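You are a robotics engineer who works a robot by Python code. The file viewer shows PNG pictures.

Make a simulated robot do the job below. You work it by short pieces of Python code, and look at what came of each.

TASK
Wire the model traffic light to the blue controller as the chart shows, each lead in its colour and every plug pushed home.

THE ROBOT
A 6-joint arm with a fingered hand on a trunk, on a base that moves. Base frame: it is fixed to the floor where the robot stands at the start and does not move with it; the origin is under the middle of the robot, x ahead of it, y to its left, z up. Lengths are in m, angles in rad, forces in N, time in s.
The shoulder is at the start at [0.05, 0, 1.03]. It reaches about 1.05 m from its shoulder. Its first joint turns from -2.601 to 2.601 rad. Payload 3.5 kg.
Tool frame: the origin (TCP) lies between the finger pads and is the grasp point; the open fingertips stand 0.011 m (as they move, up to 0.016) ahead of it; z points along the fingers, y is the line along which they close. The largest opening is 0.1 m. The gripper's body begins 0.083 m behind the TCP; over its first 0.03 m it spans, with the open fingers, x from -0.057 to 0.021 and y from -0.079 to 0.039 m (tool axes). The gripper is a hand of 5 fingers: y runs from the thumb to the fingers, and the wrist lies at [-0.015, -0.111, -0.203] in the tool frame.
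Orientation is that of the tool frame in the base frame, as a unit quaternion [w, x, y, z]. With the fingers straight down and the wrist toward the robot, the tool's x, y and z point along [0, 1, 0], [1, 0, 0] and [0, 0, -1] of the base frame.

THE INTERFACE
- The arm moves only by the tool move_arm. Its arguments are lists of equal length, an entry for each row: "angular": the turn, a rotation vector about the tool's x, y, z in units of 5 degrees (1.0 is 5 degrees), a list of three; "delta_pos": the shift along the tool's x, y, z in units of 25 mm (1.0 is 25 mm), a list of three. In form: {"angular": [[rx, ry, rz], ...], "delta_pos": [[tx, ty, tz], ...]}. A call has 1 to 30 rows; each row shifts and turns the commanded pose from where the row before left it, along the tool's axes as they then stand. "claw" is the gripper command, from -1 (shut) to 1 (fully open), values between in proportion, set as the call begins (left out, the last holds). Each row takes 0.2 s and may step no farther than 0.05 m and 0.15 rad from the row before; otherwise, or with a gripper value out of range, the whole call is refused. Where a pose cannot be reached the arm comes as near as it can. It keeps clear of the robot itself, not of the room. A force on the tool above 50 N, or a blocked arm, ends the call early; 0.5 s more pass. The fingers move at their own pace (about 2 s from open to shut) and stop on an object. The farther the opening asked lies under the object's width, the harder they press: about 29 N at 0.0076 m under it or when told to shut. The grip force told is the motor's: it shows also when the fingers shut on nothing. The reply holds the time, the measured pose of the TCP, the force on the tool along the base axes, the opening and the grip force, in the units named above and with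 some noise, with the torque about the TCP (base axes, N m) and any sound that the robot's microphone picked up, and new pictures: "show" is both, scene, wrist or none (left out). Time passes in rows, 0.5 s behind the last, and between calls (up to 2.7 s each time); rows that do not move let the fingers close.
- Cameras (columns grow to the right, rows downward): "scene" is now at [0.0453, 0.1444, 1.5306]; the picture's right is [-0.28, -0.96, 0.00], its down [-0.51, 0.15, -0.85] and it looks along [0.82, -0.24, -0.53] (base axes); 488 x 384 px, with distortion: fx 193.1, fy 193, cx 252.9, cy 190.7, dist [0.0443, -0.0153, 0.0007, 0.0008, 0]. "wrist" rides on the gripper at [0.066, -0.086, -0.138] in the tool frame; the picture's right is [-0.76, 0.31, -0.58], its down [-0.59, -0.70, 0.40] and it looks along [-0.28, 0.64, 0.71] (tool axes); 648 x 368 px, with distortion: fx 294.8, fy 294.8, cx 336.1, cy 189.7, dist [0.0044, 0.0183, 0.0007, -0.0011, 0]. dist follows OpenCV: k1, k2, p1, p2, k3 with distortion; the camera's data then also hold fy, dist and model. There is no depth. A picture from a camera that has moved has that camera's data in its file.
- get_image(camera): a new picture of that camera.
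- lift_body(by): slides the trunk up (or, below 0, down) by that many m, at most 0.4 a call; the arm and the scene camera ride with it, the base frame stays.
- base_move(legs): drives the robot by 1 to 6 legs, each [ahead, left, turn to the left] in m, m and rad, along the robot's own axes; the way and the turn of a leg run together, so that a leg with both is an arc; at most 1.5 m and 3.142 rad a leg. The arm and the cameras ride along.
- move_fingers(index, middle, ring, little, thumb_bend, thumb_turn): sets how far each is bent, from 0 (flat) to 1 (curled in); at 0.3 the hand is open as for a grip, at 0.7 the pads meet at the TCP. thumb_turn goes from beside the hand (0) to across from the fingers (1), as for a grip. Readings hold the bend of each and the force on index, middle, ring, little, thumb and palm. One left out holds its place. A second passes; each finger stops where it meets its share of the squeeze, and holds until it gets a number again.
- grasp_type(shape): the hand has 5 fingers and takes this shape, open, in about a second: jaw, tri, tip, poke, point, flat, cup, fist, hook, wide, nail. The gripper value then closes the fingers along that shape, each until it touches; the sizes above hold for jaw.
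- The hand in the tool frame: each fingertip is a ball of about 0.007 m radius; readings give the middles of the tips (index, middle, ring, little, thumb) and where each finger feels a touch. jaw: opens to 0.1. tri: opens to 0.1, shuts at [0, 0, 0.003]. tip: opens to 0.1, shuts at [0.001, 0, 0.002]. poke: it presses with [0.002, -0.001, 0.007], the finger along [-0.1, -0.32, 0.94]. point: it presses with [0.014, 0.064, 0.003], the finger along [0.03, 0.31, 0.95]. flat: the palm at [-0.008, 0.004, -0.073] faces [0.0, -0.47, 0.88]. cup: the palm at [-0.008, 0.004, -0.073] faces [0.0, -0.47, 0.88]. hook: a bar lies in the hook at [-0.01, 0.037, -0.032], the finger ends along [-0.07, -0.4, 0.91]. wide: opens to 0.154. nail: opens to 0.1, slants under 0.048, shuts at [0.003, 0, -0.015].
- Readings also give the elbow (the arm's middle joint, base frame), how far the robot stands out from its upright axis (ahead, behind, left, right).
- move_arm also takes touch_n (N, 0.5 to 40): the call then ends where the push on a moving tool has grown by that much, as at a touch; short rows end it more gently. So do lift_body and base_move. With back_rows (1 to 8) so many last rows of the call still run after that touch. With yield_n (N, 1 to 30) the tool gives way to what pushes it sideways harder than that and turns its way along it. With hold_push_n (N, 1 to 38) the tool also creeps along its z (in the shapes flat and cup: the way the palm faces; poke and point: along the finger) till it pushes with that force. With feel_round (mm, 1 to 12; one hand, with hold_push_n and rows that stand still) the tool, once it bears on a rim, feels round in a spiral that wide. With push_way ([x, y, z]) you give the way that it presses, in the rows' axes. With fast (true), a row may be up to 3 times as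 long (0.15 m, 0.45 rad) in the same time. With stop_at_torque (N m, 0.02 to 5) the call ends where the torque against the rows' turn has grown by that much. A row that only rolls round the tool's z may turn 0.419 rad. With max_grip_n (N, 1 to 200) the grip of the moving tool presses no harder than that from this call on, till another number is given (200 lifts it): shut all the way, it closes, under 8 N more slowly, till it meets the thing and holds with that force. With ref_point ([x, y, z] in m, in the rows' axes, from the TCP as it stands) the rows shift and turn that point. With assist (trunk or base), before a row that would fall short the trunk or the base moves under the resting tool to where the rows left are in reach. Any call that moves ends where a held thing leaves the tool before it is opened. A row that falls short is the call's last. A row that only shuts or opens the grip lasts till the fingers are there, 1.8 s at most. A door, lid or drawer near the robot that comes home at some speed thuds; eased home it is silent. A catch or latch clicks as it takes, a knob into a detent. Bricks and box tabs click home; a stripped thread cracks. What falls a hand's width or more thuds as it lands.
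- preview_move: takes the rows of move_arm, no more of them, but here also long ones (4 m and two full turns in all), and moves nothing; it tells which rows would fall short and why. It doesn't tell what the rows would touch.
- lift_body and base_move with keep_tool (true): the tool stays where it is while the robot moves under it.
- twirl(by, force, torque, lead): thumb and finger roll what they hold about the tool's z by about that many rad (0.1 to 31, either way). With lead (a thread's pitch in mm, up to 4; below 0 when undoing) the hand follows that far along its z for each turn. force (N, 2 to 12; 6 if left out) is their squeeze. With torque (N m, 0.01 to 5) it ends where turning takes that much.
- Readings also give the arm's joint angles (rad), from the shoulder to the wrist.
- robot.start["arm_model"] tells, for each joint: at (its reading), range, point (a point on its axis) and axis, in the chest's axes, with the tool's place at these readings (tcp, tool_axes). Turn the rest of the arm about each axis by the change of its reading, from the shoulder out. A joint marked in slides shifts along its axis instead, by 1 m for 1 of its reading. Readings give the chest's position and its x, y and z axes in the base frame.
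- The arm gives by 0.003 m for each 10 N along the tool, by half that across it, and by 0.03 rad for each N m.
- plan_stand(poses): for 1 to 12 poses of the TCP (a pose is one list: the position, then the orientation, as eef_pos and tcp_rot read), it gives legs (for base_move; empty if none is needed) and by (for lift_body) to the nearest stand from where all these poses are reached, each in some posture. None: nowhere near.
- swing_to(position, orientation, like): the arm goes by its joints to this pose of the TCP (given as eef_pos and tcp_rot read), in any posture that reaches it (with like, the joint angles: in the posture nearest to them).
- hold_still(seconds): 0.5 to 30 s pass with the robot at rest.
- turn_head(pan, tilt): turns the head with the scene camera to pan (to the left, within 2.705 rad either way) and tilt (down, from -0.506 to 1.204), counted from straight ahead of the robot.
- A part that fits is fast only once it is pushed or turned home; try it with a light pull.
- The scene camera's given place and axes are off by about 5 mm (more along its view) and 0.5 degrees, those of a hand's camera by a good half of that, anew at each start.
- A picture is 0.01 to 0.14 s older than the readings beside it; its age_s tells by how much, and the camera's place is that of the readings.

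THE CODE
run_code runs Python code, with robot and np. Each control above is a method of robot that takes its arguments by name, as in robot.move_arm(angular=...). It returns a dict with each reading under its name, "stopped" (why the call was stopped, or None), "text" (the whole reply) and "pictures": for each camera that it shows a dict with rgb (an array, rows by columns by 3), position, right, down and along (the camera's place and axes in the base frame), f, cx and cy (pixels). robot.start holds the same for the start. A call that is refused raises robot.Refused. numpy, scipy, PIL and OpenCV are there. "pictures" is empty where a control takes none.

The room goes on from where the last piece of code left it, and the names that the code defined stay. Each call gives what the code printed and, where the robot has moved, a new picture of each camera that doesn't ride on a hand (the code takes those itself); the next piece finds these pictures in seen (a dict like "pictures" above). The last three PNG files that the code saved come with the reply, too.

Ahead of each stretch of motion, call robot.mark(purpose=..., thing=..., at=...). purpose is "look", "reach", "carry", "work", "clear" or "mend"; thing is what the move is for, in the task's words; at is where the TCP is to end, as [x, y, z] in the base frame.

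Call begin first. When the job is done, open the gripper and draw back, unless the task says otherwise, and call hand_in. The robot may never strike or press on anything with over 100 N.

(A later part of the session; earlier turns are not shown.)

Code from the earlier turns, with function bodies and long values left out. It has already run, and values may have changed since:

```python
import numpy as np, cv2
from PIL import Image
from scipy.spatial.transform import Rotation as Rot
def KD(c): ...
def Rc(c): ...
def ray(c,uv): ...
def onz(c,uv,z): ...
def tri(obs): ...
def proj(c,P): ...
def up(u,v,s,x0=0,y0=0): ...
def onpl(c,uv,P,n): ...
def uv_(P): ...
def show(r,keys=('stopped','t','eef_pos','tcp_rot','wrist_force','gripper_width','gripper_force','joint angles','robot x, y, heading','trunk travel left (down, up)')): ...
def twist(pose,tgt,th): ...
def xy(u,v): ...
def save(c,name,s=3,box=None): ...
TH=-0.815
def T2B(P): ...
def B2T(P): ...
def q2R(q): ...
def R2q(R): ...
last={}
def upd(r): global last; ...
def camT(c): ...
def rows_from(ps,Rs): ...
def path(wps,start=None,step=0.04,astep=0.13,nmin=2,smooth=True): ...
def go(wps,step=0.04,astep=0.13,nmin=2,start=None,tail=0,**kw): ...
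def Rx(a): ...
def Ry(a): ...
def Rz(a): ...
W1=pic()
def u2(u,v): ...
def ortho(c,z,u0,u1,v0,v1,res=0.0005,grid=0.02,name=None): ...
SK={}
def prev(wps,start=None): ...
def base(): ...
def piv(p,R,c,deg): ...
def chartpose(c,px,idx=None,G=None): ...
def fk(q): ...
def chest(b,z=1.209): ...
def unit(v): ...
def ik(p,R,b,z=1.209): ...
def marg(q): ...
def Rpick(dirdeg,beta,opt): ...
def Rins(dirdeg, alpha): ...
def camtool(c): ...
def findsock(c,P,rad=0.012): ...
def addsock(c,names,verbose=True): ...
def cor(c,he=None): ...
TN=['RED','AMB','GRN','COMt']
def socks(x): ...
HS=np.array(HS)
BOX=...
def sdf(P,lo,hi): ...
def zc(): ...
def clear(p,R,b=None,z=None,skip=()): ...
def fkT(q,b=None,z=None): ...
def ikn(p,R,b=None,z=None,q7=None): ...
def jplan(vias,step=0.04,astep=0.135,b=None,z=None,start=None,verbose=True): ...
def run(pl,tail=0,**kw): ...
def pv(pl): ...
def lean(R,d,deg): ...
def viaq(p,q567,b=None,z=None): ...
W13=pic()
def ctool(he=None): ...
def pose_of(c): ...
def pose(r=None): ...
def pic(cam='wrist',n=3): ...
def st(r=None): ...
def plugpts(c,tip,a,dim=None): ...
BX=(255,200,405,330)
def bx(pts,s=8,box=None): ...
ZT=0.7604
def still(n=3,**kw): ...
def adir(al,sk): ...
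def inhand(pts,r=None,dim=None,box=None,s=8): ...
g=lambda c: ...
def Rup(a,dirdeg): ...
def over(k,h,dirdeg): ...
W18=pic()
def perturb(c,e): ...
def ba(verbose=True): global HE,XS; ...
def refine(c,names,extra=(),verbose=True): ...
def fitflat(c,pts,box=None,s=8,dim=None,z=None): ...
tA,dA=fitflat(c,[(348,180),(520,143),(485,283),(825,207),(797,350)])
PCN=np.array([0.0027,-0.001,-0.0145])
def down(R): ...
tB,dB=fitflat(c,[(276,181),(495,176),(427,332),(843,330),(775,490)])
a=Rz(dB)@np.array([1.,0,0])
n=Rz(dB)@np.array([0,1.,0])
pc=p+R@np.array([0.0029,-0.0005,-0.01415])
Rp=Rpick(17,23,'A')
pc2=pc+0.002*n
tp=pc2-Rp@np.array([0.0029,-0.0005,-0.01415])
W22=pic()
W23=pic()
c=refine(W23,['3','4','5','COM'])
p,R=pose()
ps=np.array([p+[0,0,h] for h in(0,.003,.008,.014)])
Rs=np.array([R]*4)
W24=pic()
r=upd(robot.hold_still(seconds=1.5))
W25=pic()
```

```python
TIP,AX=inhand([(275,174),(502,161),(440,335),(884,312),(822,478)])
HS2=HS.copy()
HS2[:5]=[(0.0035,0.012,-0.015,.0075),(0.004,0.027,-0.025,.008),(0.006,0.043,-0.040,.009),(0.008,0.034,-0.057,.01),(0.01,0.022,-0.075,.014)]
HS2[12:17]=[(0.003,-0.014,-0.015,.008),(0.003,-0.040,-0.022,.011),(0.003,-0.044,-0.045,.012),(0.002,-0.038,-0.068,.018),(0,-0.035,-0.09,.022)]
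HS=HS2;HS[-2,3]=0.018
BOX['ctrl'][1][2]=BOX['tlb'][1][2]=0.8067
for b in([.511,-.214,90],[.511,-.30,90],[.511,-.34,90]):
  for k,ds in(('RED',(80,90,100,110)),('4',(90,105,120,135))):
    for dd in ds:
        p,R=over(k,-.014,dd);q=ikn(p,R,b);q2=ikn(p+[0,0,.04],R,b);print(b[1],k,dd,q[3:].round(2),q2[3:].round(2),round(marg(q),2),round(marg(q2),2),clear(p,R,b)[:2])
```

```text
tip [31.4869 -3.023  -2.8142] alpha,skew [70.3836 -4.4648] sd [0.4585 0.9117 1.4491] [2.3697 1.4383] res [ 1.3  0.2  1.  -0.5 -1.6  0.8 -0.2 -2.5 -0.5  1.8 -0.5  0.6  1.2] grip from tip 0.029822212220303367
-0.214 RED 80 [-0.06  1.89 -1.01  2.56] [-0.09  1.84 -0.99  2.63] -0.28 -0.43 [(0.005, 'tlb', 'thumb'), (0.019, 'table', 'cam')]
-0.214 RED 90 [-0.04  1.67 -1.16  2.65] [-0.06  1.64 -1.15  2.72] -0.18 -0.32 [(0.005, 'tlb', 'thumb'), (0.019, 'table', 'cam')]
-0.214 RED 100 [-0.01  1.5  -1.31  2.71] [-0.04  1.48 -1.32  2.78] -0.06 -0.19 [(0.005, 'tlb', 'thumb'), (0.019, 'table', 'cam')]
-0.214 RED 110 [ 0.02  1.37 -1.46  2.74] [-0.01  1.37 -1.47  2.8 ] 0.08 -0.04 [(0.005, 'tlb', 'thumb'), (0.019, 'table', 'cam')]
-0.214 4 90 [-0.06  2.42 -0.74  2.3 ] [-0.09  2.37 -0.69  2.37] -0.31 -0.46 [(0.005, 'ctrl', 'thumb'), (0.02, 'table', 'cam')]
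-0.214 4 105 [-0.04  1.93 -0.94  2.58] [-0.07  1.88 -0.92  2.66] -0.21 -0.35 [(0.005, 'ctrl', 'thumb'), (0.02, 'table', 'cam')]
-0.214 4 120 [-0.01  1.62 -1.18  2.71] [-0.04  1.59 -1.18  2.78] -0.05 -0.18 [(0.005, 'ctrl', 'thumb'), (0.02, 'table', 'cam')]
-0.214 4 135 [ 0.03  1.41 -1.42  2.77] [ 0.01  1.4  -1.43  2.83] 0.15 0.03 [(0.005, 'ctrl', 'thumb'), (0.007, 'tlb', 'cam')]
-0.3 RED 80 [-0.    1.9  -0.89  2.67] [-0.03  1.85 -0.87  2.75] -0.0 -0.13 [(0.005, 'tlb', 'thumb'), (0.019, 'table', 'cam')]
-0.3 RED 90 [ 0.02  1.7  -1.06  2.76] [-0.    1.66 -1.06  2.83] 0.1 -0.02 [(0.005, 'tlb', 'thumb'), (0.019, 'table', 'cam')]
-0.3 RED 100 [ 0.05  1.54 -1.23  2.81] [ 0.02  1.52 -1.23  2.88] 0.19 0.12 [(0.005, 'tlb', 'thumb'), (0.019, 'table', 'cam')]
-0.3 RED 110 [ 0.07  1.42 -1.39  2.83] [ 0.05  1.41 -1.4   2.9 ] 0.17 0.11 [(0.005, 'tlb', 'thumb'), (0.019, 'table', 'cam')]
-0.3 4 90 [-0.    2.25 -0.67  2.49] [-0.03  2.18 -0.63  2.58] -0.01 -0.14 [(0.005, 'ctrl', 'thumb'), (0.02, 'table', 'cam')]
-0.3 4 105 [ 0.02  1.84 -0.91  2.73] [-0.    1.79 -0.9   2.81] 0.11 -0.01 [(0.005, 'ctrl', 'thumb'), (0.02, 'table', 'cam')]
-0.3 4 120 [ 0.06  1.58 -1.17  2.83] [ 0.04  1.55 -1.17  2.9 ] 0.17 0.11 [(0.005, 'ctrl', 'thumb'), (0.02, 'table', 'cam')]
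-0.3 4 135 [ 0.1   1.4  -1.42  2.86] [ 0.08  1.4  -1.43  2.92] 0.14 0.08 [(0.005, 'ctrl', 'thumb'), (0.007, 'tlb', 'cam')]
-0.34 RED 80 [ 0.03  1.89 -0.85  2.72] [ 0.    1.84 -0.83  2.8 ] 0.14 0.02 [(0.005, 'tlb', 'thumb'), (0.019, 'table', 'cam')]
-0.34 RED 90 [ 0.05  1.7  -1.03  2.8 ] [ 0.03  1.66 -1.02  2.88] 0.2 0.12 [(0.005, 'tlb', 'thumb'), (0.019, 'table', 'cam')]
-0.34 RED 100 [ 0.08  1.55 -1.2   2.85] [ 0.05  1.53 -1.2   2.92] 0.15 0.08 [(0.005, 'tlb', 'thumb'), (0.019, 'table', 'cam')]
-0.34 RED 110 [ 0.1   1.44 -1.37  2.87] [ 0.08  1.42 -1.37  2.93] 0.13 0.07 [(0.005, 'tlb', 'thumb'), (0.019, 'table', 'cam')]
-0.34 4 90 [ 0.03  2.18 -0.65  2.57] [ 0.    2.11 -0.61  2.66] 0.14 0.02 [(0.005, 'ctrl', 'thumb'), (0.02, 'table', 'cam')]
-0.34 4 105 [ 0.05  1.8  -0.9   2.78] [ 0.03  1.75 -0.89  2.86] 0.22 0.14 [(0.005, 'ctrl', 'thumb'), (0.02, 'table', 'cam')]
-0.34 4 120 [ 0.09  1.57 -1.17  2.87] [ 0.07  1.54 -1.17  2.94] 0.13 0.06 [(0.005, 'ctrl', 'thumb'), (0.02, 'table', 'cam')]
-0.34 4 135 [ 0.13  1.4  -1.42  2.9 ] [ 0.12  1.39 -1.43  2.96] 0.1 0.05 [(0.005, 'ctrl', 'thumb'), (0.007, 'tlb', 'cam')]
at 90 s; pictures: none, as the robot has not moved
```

```python
aA=Rz(19)@np.array([1.,0,0]);RA=Rpick(19,22,'A');pA=tA-.032*aA-RA@PCN
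for bu in(.56,.6,.64):
  for bv in(-.22,-.24,-.26):
    b=[bu,bv,90];qa=ikn(pA,RA,b);out=[]
    for k,ds in(('RED',(-5,5,15)),('4',(0,15,30))):
        for dd in ds:
            p,R=over(k,-.014,dd);out.append('%s%d:%.2f/%.2f'%(k,dd,marg(ikn(p,R,b)),marg(ikn(p+[0,0,.035],R,b))))
    print(b,qa[3:].round(2),round(marg(qa),2),' '.join(out))
for dd in(-15,-10,-5,0,5):
    p,R=over('RED',-.014,dd);print(dd,clear(p,R,[.6,-.24,90])[:4])
```

```text
[0.56, -0.22, 90] [ 0.3  -0.29 -1.89 -2.96] 0.04 RED-5:0.14/0.03 RED5:-0.00/-0.11 RED15:-0.13/-0.25 40:0.36/0.38 415:0.31/0.30 430:0.18/0.08
[0.56, -0.24, 90] [ 0.32 -0.3  -1.9  -2.98] 0.03 RED-5:0.21/0.11 RED5:0.07/-0.04 RED15:-0.06/-0.18 40:0.37/0.40 415:0.32/0.36 430:0.23/0.13
[0.56, -0.26, 90] [ 0.34 -0.31 -1.9  -2.99] -0.03 RED-5:0.28/0.18 RED5:0.14/0.03 RED15:0.00/-0.11 40:0.38/0.42 415:0.34/0.39 430:0.28/0.19
[0.6, -0.22, 90] [ 0.32 -0.26 -1.91 -2.92] 0.07 RED-5:0.22/0.11 RED5:0.07/-0.04 RED15:-0.06/-0.18 40:0.35/0.33 415:0.34/0.39 430:0.29/0.21
[0.6, -0.24, 90] [ 0.33 -0.27 -1.92 -2.93] -0.02 RED-5:0.28/0.19 RED5:0.14/0.03 RED15:0.00/-0.11 40:0.37/0.35 415:0.35/0.40 430:0.30/0.26
[0.6, -0.26, 90] [ 0.35 -0.28 -1.92 -2.94] -0.1 RED-5:0.30/0.26 RED5:0.21/0.11 RED15:0.07/-0.04 40:0.39/0.37 415:0.36/0.41 430:0.31/0.31
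[0.64, -0.22, 90] [ 0.33 -0.23 -1.93 -2.87] -0.01 RED-5:0.29/0.21 RED5:0.16/0.06 RED15:0.02/-0.09 40:0.30/0.29 415:0.37/0.42 430:0.32/0.34
[0.64, -0.24, 90] [ 0.35 -0.24 -1.93 -2.89] -0.1 RED-5:0.31/0.28 RED5:0.23/0.12 RED15:0.08/-0.02 40:0.32/0.31 415:0.38/0.43 430:0.33/0.38
[0.64, -0.26, 90] [ 0.37 -0.25 -1.94 -2.9 ] -0.18 RED-5:0.32/0.35 RED5:0.28/0.19 RED15:0.15/0.04 40:0.34/0.33 415:0.39/0.44 430:0.34/0.40
-15 [(-0.02, 'ctrl', 'cam'), (0.005, 'tlb', 'thumb'), (0.019, 'table', 'cam'), (0.05, 'pole', 'idx')]
-10 [(-0.006, 'ctrl', 'cam'), (0.005, 'tlb', 'thumb'), (0.019, 'table', 'cam'), (0.051, 'pole', 'idx')]
-5 [(0.005, 'tlb', 'thumb'), (0.008, 'ctrl', 'cam'), (0.019, 'table', 'cam'), (0.052, 'pole', 'idx')]
0 [(0.005, 'tlb', 'thumb'), (0.019, 'table', 'cam'), (0.021, 'ctrl', 'cam'), (0.053, 'pole', 'idx')]
5 [(0.005, 'tlb', 'thumb'), (0.019, 'table', 'cam'), (0.028, 'ctrl', 'palm'), (0.054, 'pole', 'idx')]
at 90 s; pictures: none, as the robot has not moved
```

```python
p,R=pose()
r=go([(p+[0,0,.035],lean(Rz(-2)@R,17,3))],step=0.012,max_grip_n=7);st();print(r['fingertips'],r.get('touch'))
if not r['stopped']:
    l=twist(last['robot x, y, heading'],xy(0.60,-0.228),TH+np.pi/2)
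    r=upd(robot.base_move(legs=[l]));st();print(base(),r['fingertips'],r.get('touch'))
W26=pic();save(W26,'w.png',8,BX);save(W26,'w2.png',2)
v1=viaq([0.50,0.45,0.83],[-0.3,-1.62,-2.7])
v2=viaq([0.50,0.43,0.86],[-0.4,-1.25,-2.0])
v3=viaq([0.52,0.37,0.87],[-0.85,-1.12,-0.6])
v4=over('RED',0.018,-2)
pl=jplan([v1,v2,v3,v4],astep=.142);pv(pl)
```

```text
stop None t 90.8 p [0.3956 0.4732 0.8017] rd [3.6 0.2 0.3] F [-0.5  0.6  0.2] w 0.0072 gf 3.0 ff [3.2, 0.1, 0.1, 0.1, 3.2, 0.0] q [-0.309, 1.286, 0.0, 0.302, -0.302, -1.92, -2.978]
[[0.0036, 0.0106, -0.015], [-0.0083, -0.0132, -0.0409], [-0.0229, -0.0184, -0.0485], [-0.0333, -0.0173, -0.0559], [0.0031, -0.013, -0.015]] [[0.0049, 0.006, -0.0144], None, None, None, [0.0029, -0.0065, -0.0148]]
stop None t 92.2 p [0.4837 0.46   0.8009] rd [ 0.3 -0.7  0.3] F [ 0.4  0.7 -0.2] w 0.0071 gf 2.8 ff [3.1, 0.0, 0.0, 0.0, 3.2, 0.1] q [-0.311, 1.286, 0.0, 0.3, -0.305, -1.915, -2.974]
[ 0.5982 -0.2277 90.2409] [[0.0036, 0.0106, -0.015], [-0.0083, -0.0132, -0.0409], [-0.0229, -0.0184, -0.0485], [-0.0333, -0.0173, -0.0559], [0.0031, -0.013, -0.015]] [[0.0036, 0.0064, -0.0138], None, None, None, [0.0036, -0.0067, -0.014]]
rows 26 margin 0.029 min|q6| 1.12 zmin 0.801 clear [(0.023, 'ctrl', 'cam', 26), (0.037, 'tlb', 'idx', 23), (0.048, 'table', 'idx', 0), (0.052, 'pole', 'idx', 26), (0.053, 'head', 'lit', 26)]
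  vias q [[-0.31, 1.28, 0.3, -0.31, -1.91, -2.97], [-0.3, 1.32, 0.21, -0.3, -1.62, -2.7], [-0.35, 1.31, 0.12, -0.4, -1.25, -2.0], [-0.45, 1.22, 0.06, -0.85, -1.12, -0.6], [-0.54, 0.97, 0.02, -1.43, -1.38, 0.85]]
every row is in reach
at 92 s; pictures: scene, w.png, w2.png
```

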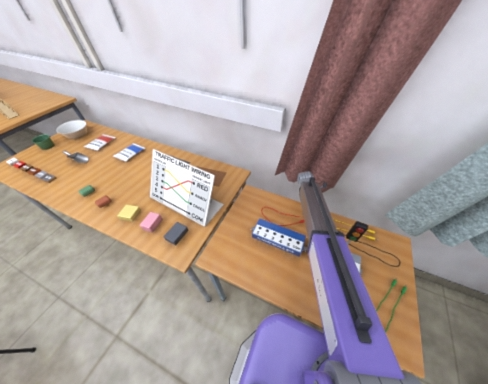

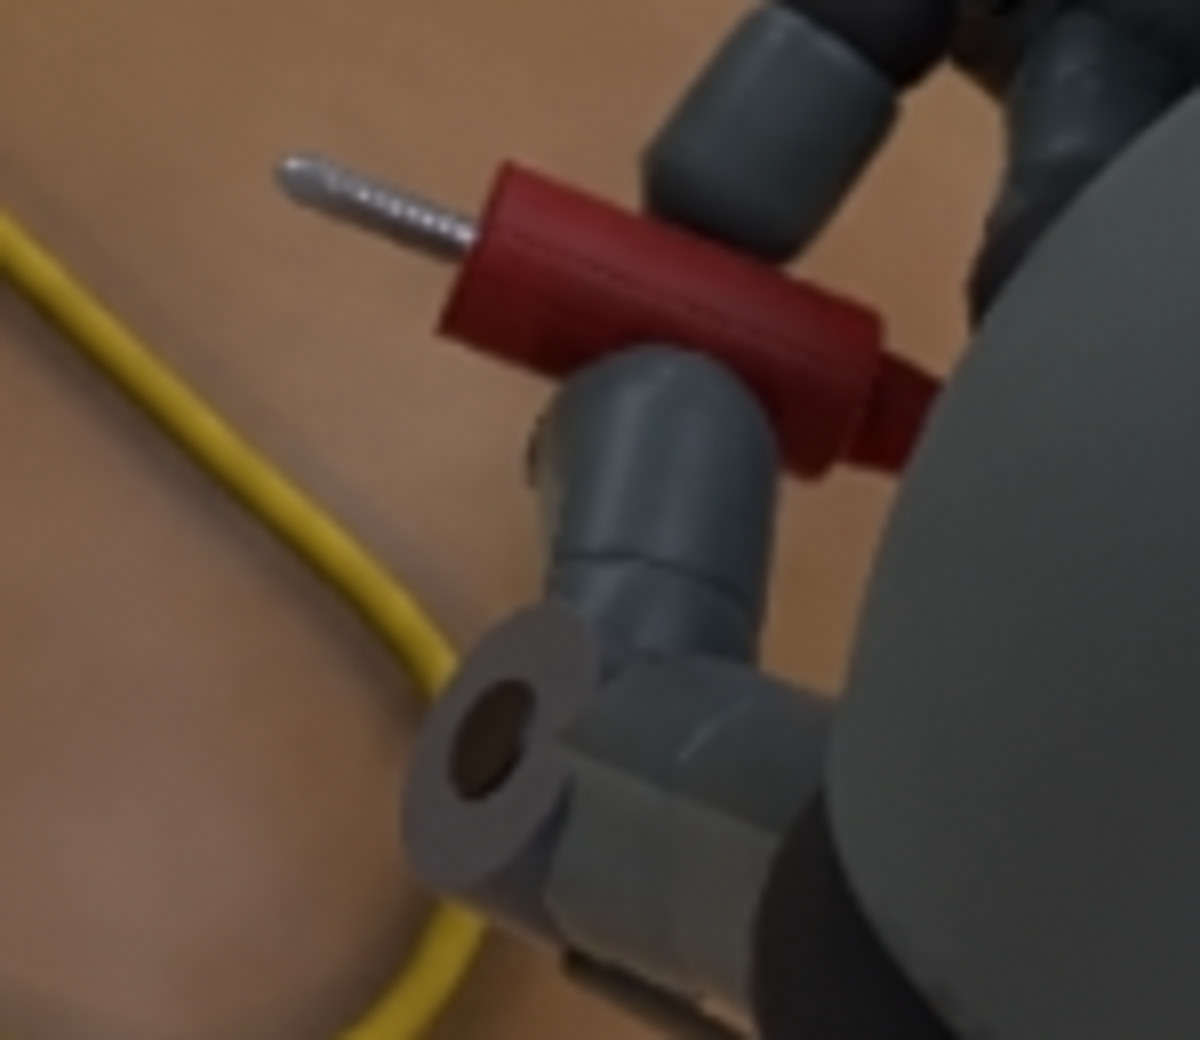

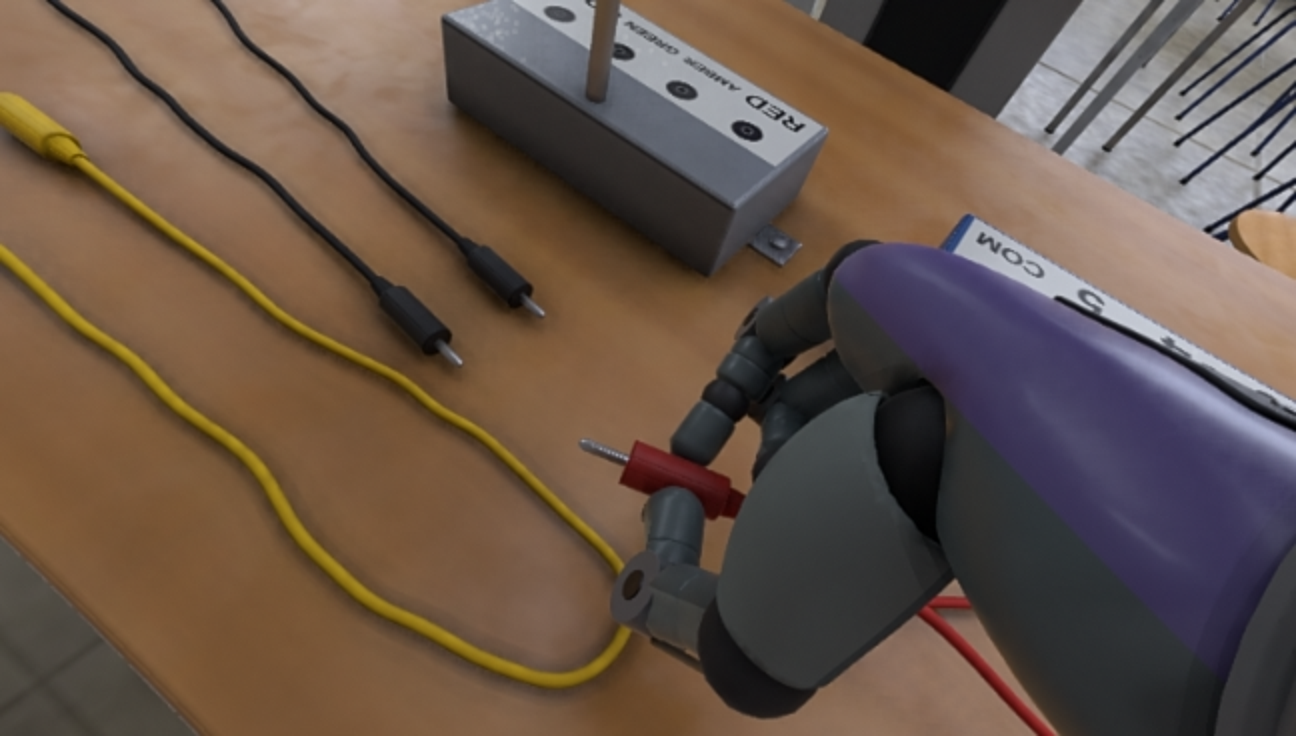

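```python
r=run(pl);st();print(r['fingertips'],r.get('touch'))
BI=(235,165,385,295)
W27=pic();save(W27,'w.png',8,BI);save(W27,'w2.png',2)
p,R=pose();print('tip-socket',(p+R@TIP-SK['RED'])*1000,R@AX,(proj(cor(W27),SK['RED'])-BI[:2]+.5)*8)
```

```text
stop None t 97.8 p [0.5768 0.2782 0.857 ] rd [-1.   0.4 -2.4] F [ 0.5  0.2 -0.5] w 0.0058 gf 3.5 ff [5.2, 0.0, 0.0, 0.0, 5.4, 0.1] q [-0.546, 0.974, 0.0, 0.019, -1.429, -1.381, 0.85]
[[0.0037, 0.0099, -0.0143], [-0.0074, -0.0158, -0.0491], [-0.0234, -0.0197, -0.0548], [-0.0327, -0.0178, -0.0619], [0.0033, -0.0123, -0.0146]] [[0.0032, 0.0058, -0.0129], None, None, None, [0.0032, -0.0067, -0.0126]]
tip-socket [ 0.6952 -1.0421 21.6854] [ 0.0013  0.0013 -1.    ] [141.1272 321.1147]
at 98 s; pictures: scene, w.png, w2.png
```

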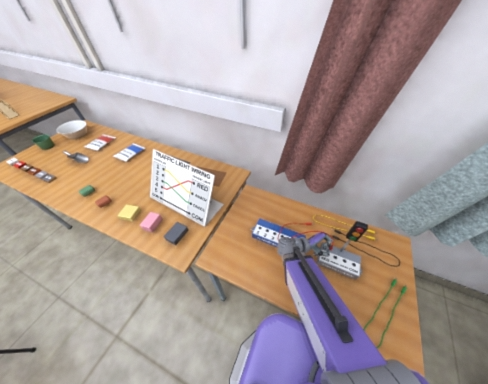

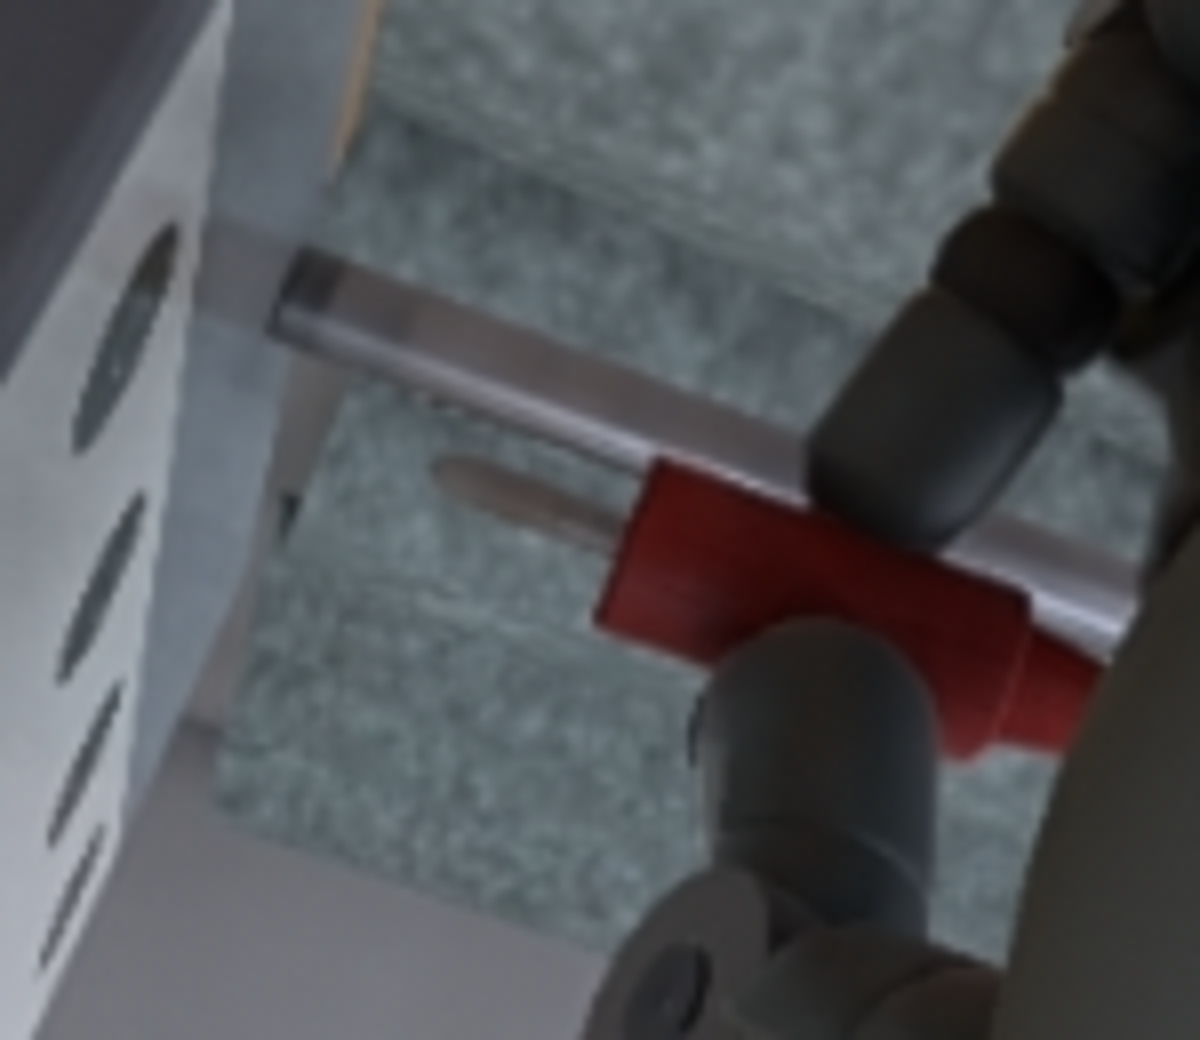

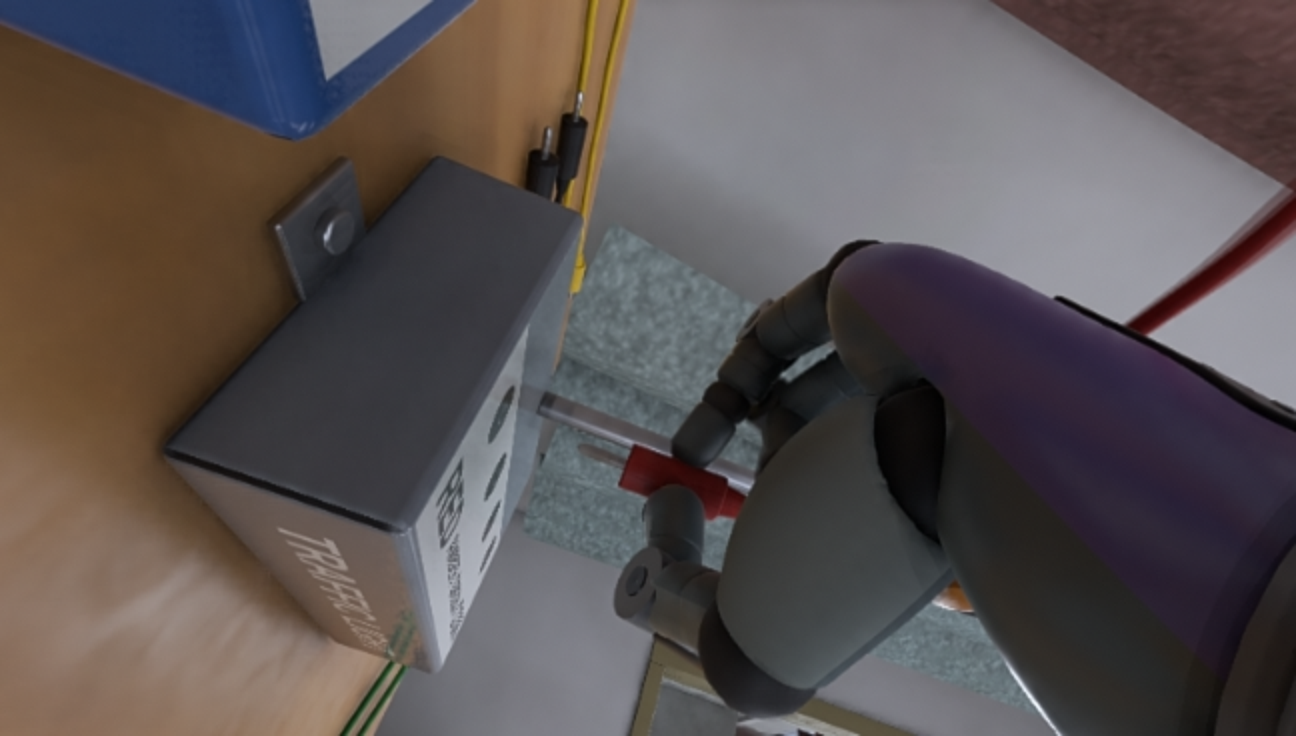

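```python
def blob(c,uv,rad=16):
    g=c['rgb'].astype(float).mean(2);S=4;x0,y0=int(uv[0])-rad,int(uv[1])-rad
    G=cv2.resize(g[y0:y0+2*rad+1,x0:x0+2*rad+1],None,fx=S,fy=S,interpolation=cv2.INTER_CUBIC)
    cx,cy=int((uv[0]-x0+.5)*S),int((uv[1]-y0+.5)*S);loc=G[cy-5*S:cy+5*S,cx-5*S:cx+5*S];th=(np.percentile(loc,8)+np.percentile(loc,85))/2
    m=cv2.morphologyEx((G<th).astype(np.uint8),cv2.MORPH_CLOSE,np.ones((5,5),np.uint8));n,lab=cv2.connectedComponents(m)
    l=np.bincount(lab[cy-S:cy+S+1,cx-S:cx+S+1].ravel(),minlength=n)[1:].argmax()+1
    h=cv2.convexHull(np.argwhere(lab==l)[:,::-1].astype(np.int32));M=cv2.moments(h)
    return np.array([(M['m10']/M['m00']+.5)/S-.5+x0,(M['m01']/M['m00']+.5)/S-.5+y0])
man=bx([(125,338),(101,588),(85,764),(72,896)],8,BI)
au=[blob(W27,q) for q in man];print(man,np.array(au)-man)
c=refine(W27,[],[(SK[k],q,.3) for k,q in zip(TN,au)])
print(np.array([proj(c,SK[k]) for k in TN])-au)
TIP,AX=inhand([(432,468),(657,455),(595,623),(1031,598),(972,762)],box=BI)
p,R=c['pose'];print('tip-socket',(p+R@TIP-SK['RED'])*1000,R@AX, 'view',unit(SK['RED']-c['position']))
```

```text
[[250.1875 206.8125]
 [247.1875 238.0625]
 [245.1875 260.0625]
 [243.5625 276.5625]] [[ 0.2562 -0.7316]
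 [ 0.0329 -0.1653]
 [-0.0373 -0.1641]
 [-0.0529 -0.0492]]
refine: tcp shift [0.1 1.3 0.3] rot [2.2 2.4 4.7] chi2 7.1
[[ 0.0787  0.4189]
 [ 0.1262 -0.2844]
 [-0.0837 -0.1125]
 [-0.1625 -0.1171]]
tip [30.9993 -3.3108 -1.6039] alpha,skew [72.0725 -5.9251] sd [0.4291 0.8623 1.3938] [2.0552 1.2287] res [ 0.7 -0.2  0.6 -1.5 -1.3  1.9  0.3 -2.2 -0.4  2.2 -1.2 -0.4  0.6] grip from tip 0.030016191050673158
tip-socket [ 2.0832 -0.055  21.9649] [-0.0313 -0.0218 -0.9993] view [ 0.8724  0.4609 -0.1629]
at 98 s; pictures: none, as the robot has not moved
```

```python
def aim(c,k,h,dirdeg=None):
    """commanded pose that puts the pin h over the socket, from a refined view"""
    pt,Rt=c['pose'];p,R=pose()
    ax_=Rt@AX;v=np.cross(ax_,[0,0,-1.]);Q=Rot.from_rotvec(v).as_matrix()
    tip=pt+Rt@TIP;newtip=p+R@TIP+(SK[k]+[0,0,h]-tip);R2=Q@R
    return newtip-R2@TIP,R2
robot.mark(purpose='work',thing='the red plug, into RED on the traffic light',at=T2B(aim(c,'RED',-.014)[0]).tolist())
p2,R2=aim(c,'RED',0.004)
r=go([(p2+[0,0,.008],R2),(p2,R2)],step=0.006,tail=1);st();print(r['fingertips'],r.get('touch'))
W28=pic();save(W28,'w.png',8,BI);print((proj(cor(W28),[SK[k] for k in TN])-BI[:2]+.5)*8)
```

```text
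stop None t 99.8 p [0.5723 0.2778 0.8384] rd [ 2.3  0.3 -1.4] F [ 0.1 -0.2 -1.1] w 0.0057 gf 2.6 ff [4.6, 0.0, 0.0, 0.1, 4.3, 0.0] q [-0.559, 0.934, 0.0, 0.035, -1.461, -1.408, 0.894]
[[0.0037, 0.0099, -0.0143], [-0.0083, -0.0149, -0.0408], [-0.0229, -0.0181, -0.0486], [-0.032, -0.017, -0.0574], [0.0033, -0.0123, -0.0146]] [[0.0024, 0.0062, -0.0131], None, None, None, [0.004, -0.0065, -0.0099]]
[[396.5908 447.2865]
 [313.6108 664.2112]
 [253.8329 820.3011]
 [208.6868 938.0603]]
at 100 s; pictures: scene, w.png
```

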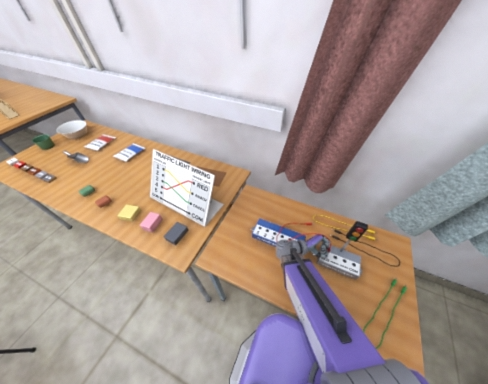

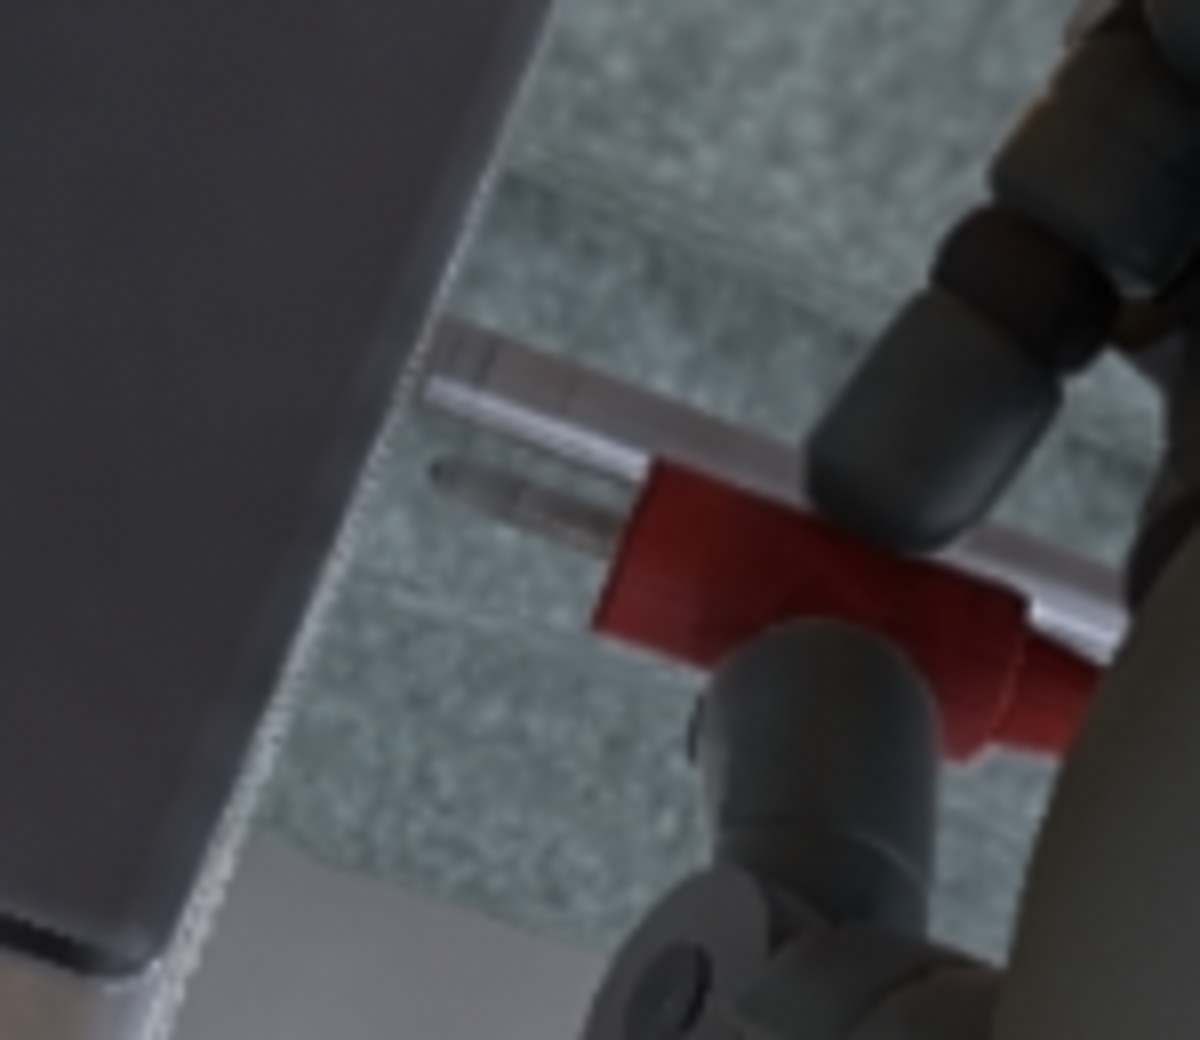

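```python
c27=c
save(W28,'w2.png',2)
cs=[refine(W13,['COM','RED','AMB','GRN'],verbose=False),refine(W18,['4','5','COM','RED','AMB'],verbose=False),refine(W26,['RED','AMB','COMt'],verbose=False),refine(W1,['RED','AMB','GRN','COMt'],verbose=False)]
POLE,e=tri([(cs[0],u2(417,149)),(cs[1],u2(383,93)),(cs[2],u2(596,97)),(cs[3],u2(409,270))]);print(POLE,e)
B1,e=tri([(cs[0],u2(553,289)),(cs[1],u2(562,235)),(cs[2],u2(709,276)),(c27,u2(438,156))]);print(B1,e)
B2=onz(c27,u2(166,453),ZT+.001);print(B2)
def polecheck(c,box):
    im=np.array(Image.fromarray(c['rgb'][box[1]:box[3],box[0]:box[2]]).resize(((box[2]-box[0])*8,(box[3]-box[1])*8),Image.BICUBIC))
    v=unit((POLE-c['position'])*[1,1,0]);n=np.cross(v,[0,0,1])
    for s in(-1,1):
        q=(proj(c,[POLE+s*.004*n+[0,0,h] for h in(0,.08)])-box[:2]+.5)*8
        cv2.line(im,tuple(q[0].astype(int)),tuple(q[1].astype(int)),(255,255,0),1)
    for k in TN:
        q=(proj(c,SK[k])-box[:2]+.5)*8;cv2.drawMarker(im,tuple(q.astype(int)),(0,255,0),0,14)
    return im
Image.fromarray(np.hstack([polecheck(c27,BI)[200:800,:800],polecheck(cor(W28),BI)[200:800,:800]])).save('w.png')
print(proj(cor(W28),[B1,B2])*2+.5)
p,R=pose();print('tip-socket',(p+R@TIP-SK['RED'])*1000,R@AX)
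```

```text
[0.6238 0.3216 0.806 ] [0.0003, 0.0007, 0.0005, 0.0004]
[0.5364 0.3329 0.7631] [0.0001, 0.0001, 0.0004, 0.0003]
[0.539  0.2355 0.7614]
[[503.6276 189.0205]
 [284.8343 495.571 ]]
tip-socket [-1.5628 -1.2522  2.7778] [ 0.0019 -0.0025 -1.    ]
at 100 s; pictures: w2.png, w.png
```

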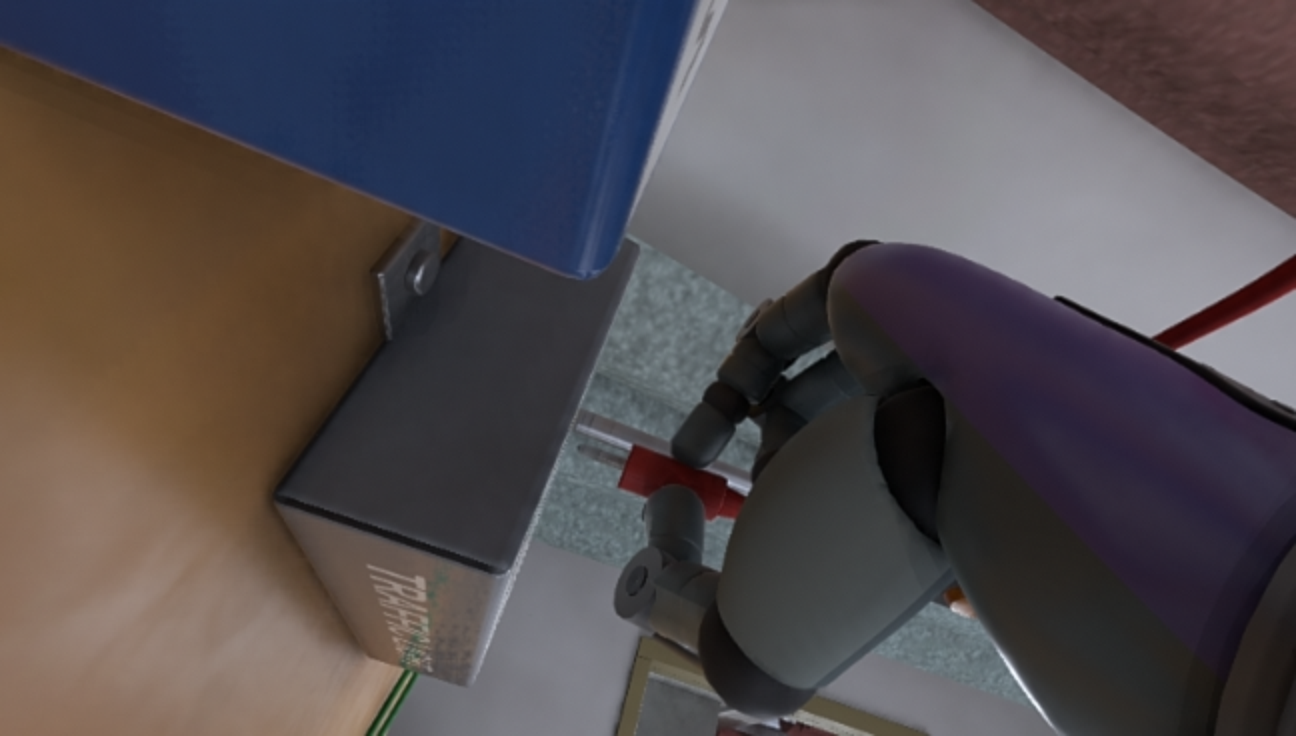

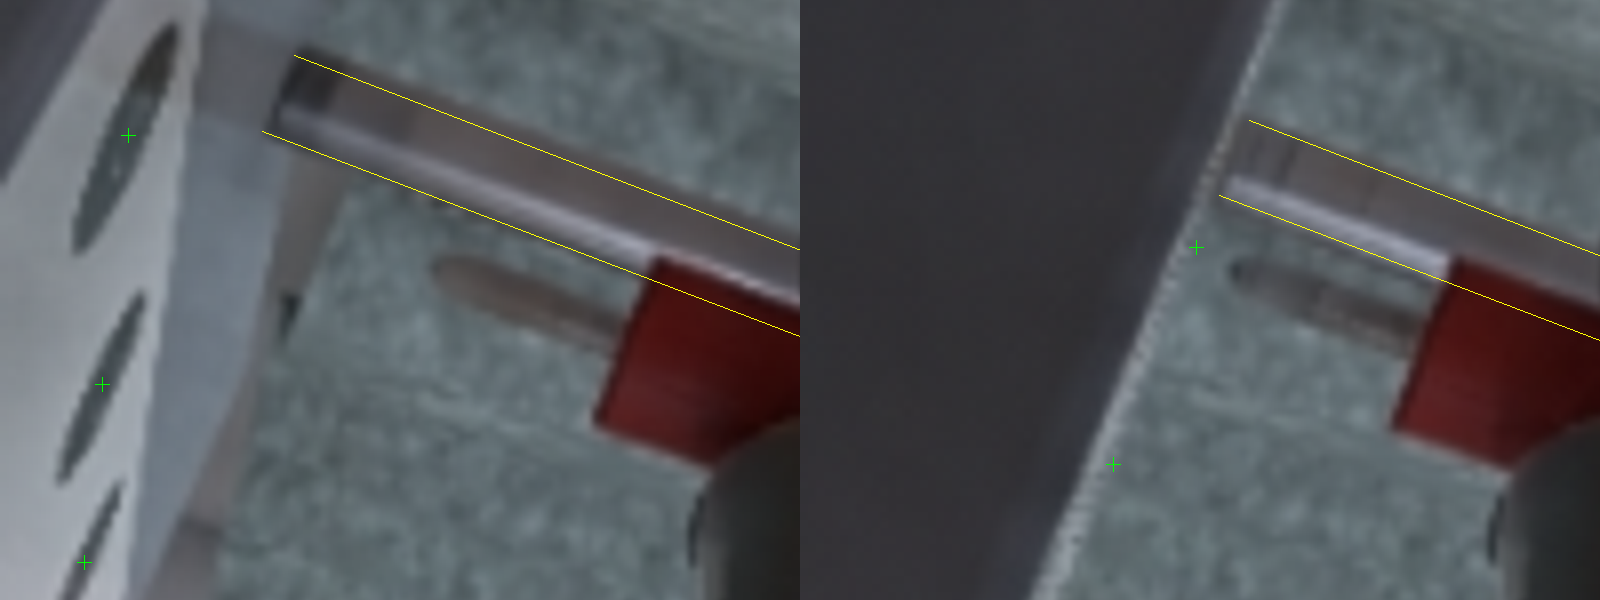

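```python
def rel(dv,n,tail=0,**kw):
    p,R=pose();d=(R.T@np.array(dv,float)/n/0.025).tolist()
    return upd(robot.move_arm(angular=[[0,0,0]]*(n+tail),delta_pos=[d]*n+[[0,0,0]]*tail,**kw))
z0=(pose()[0][2]+pose(last)[0][2])/2
r=rel([0,0,-.011],11,touch_n=2.5);st();print(r['fingertips'],r.get('touch'));print('down',((pose()[0][2]+pose(last)[0][2])/2-z0)*1000)
W29=pic();save(W29,'w.png',8,BI)
```

```text
stop stopped in row 7: the force on the tool changed by as much as was aske t 105.0 p [0.5737 0.2784 0.8347] rd [ 0.3 -0.  -1.7] F [0.8 0.1 0.5] w 0.005 gf 3.7 ff [4.3, 0.0, 0.0, 0.1, 3.8, 0.0] q [-0.559, 0.927, 0.0, 0.037, -1.461, -1.407, 0.901]
    ["stopped in row 7: the force on the tool changed by as much as was asked; the commanded pose now lies on the row's line, as far along as the tool got"]
[[0.0037, 0.0099, -0.0143], [-0.0076, -0.0151, -0.0421], [-0.0224, -0.0179, -0.0508], [-0.032, -0.017, -0.0574], [0.0033, -0.0123, -0.0146]] [[0.0013, 0.0056, -0.0111], None, None, None, [0.0025, -0.0056, -0.0088]]
down -3.830329440112301
at 106 s; pictures: scene, w.png
```

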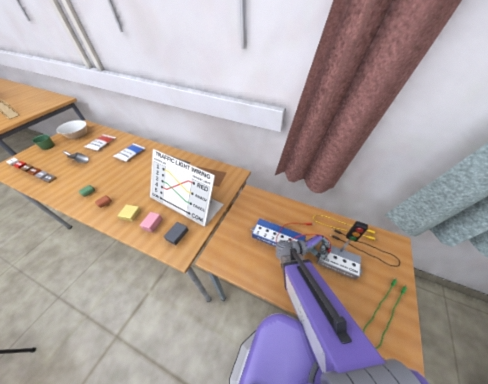

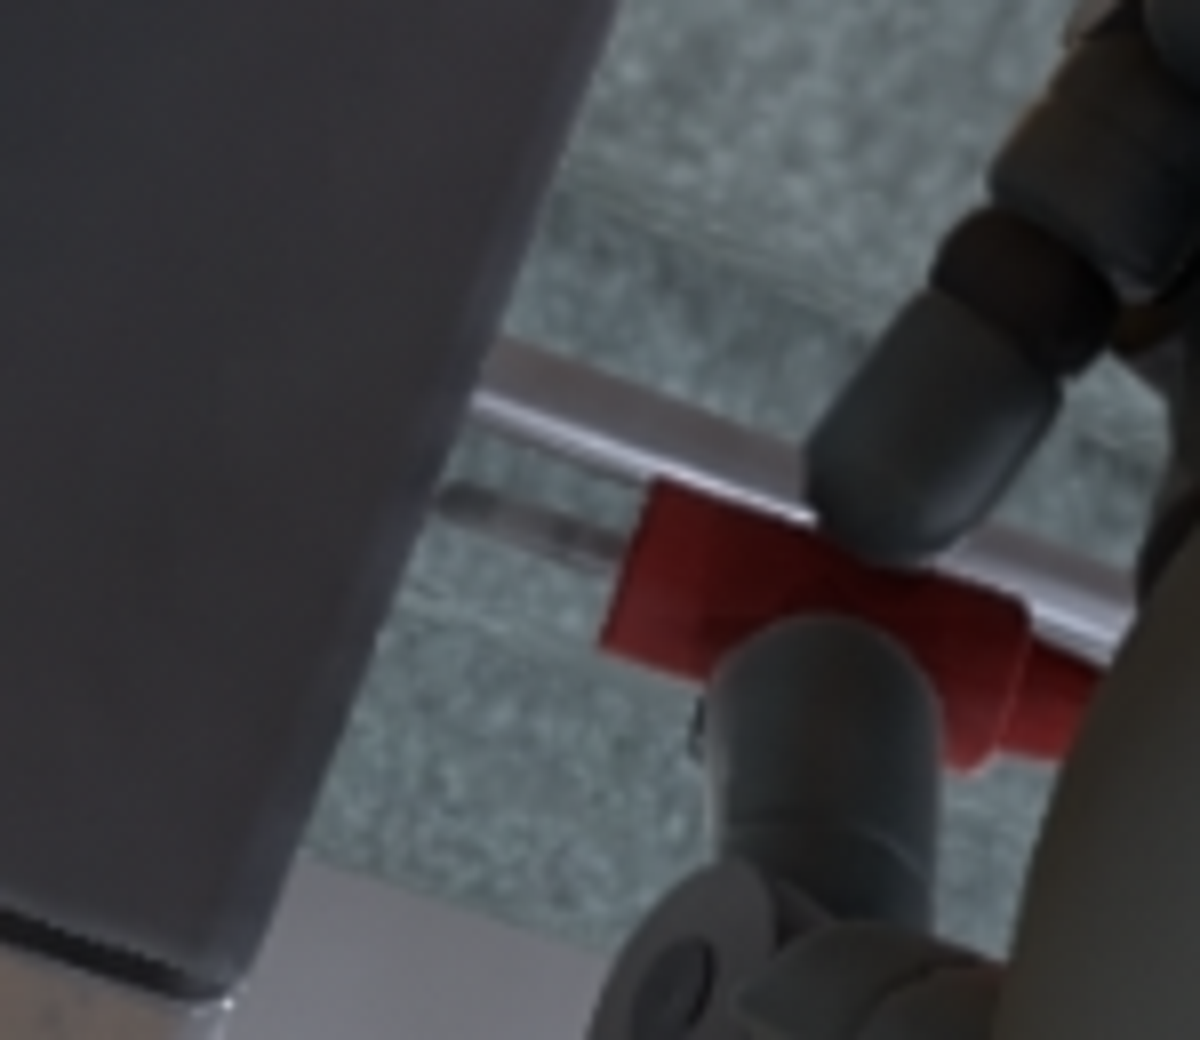

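```python
T0,A0=TIP.copy(),AX.copy()
T1,A1=inhand([(437,497),(655,477),(599,649),(1029,604),(968,773)],box=BI)
p,R=W29['pose'];print(R@(T1-T0)*1000,R@A1)
c_=ctool()
for T,A,nm in((T0,A0,'old'),(T1,A1,'new')): print(nm,((plugpts(c_,T,A)-BI[:2]+.5)*8).round(0).tolist())
```

```text
tip [29.3676 -3.9651  0.2435] alpha,skew [73.2299 -8.3581] sd [0.4349 0.8429 1.394 ] [1.8006 1.0439] res [-0.3 -0.   1.2 -1.  -0.9  0.7 -1.4 -0.5  1.3  1.2 -1.8 -0.  -0.3] grip from tip 0.029506389962351044
[ 2.2124 -0.8783  0.9151] [-0.0214 -0.0435 -0.9988]
old [[434.0, 468.0], [659.0, 452.0], [592.0, 628.0], [1032.0, 593.0], [972.0, 768.0]]
new [[437.0, 497.0], [658.0, 475.0], [597.0, 651.0], [1026.0, 603.0], [972.0, 776.0]]
at 106 s; pictures: none, as the robot has not moved
```

```python
TIP,AX=T1,A1
def relpath(dvs,**kw):
    p,R=pose();return upd(robot.move_arm(angular=[[0,0,0]]*len(dvs),delta_pos=[(R.T@np.array(d,float)/0.025).tolist() for d in dvs],**kw))
zz=lambda:(pose()[0][2]+pose(last)[0][2])/2
z0=zz()
r=relpath([[0,0,.0015],[-.0024,.0009,0.0005],[0,0,0]]+[[0,0,-.001]]*10,touch_n=2.2)
W30=pic(n=1);st();print(r['fingertips'],r.get('touch'));print('down',(zz()-z0)*1000)
save(W30,'w.png',8,BI)
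```

```text
stop stopped in row 8: the force on the tool changed by as much as was aske t 107.8 p [0.5722 0.28   0.8338] rd [ 0.6  0.  -1.1] F [ 0.5  0.4 -0.3] w 0.0044 gf 3.1 ff [3.6, 0.1, 0.0, 0.0, 3.4, 0.0] q [-0.56, 0.929, 0.0, 0.04, -1.459, -1.408, 0.899]
    ["stopped in row 8: the force on the tool changed by as much as was asked; the commanded pose now lies on the row's line, as far along as the tool got"]
[[0.0042, 0.0092, -0.0152], [-0.0076, -0.0151, -0.0421], [-0.0224, -0.0179, -0.0508], [-0.032, -0.017, -0.0574], [0.0021, -0.0122, -0.0149]] [[0.0, 0.0067, -0.0098], None, None, None, [0.0013, -0.0054, -0.0077]]
down -0.6090618330742981
at 108 s; pictures: scene, w.png
```

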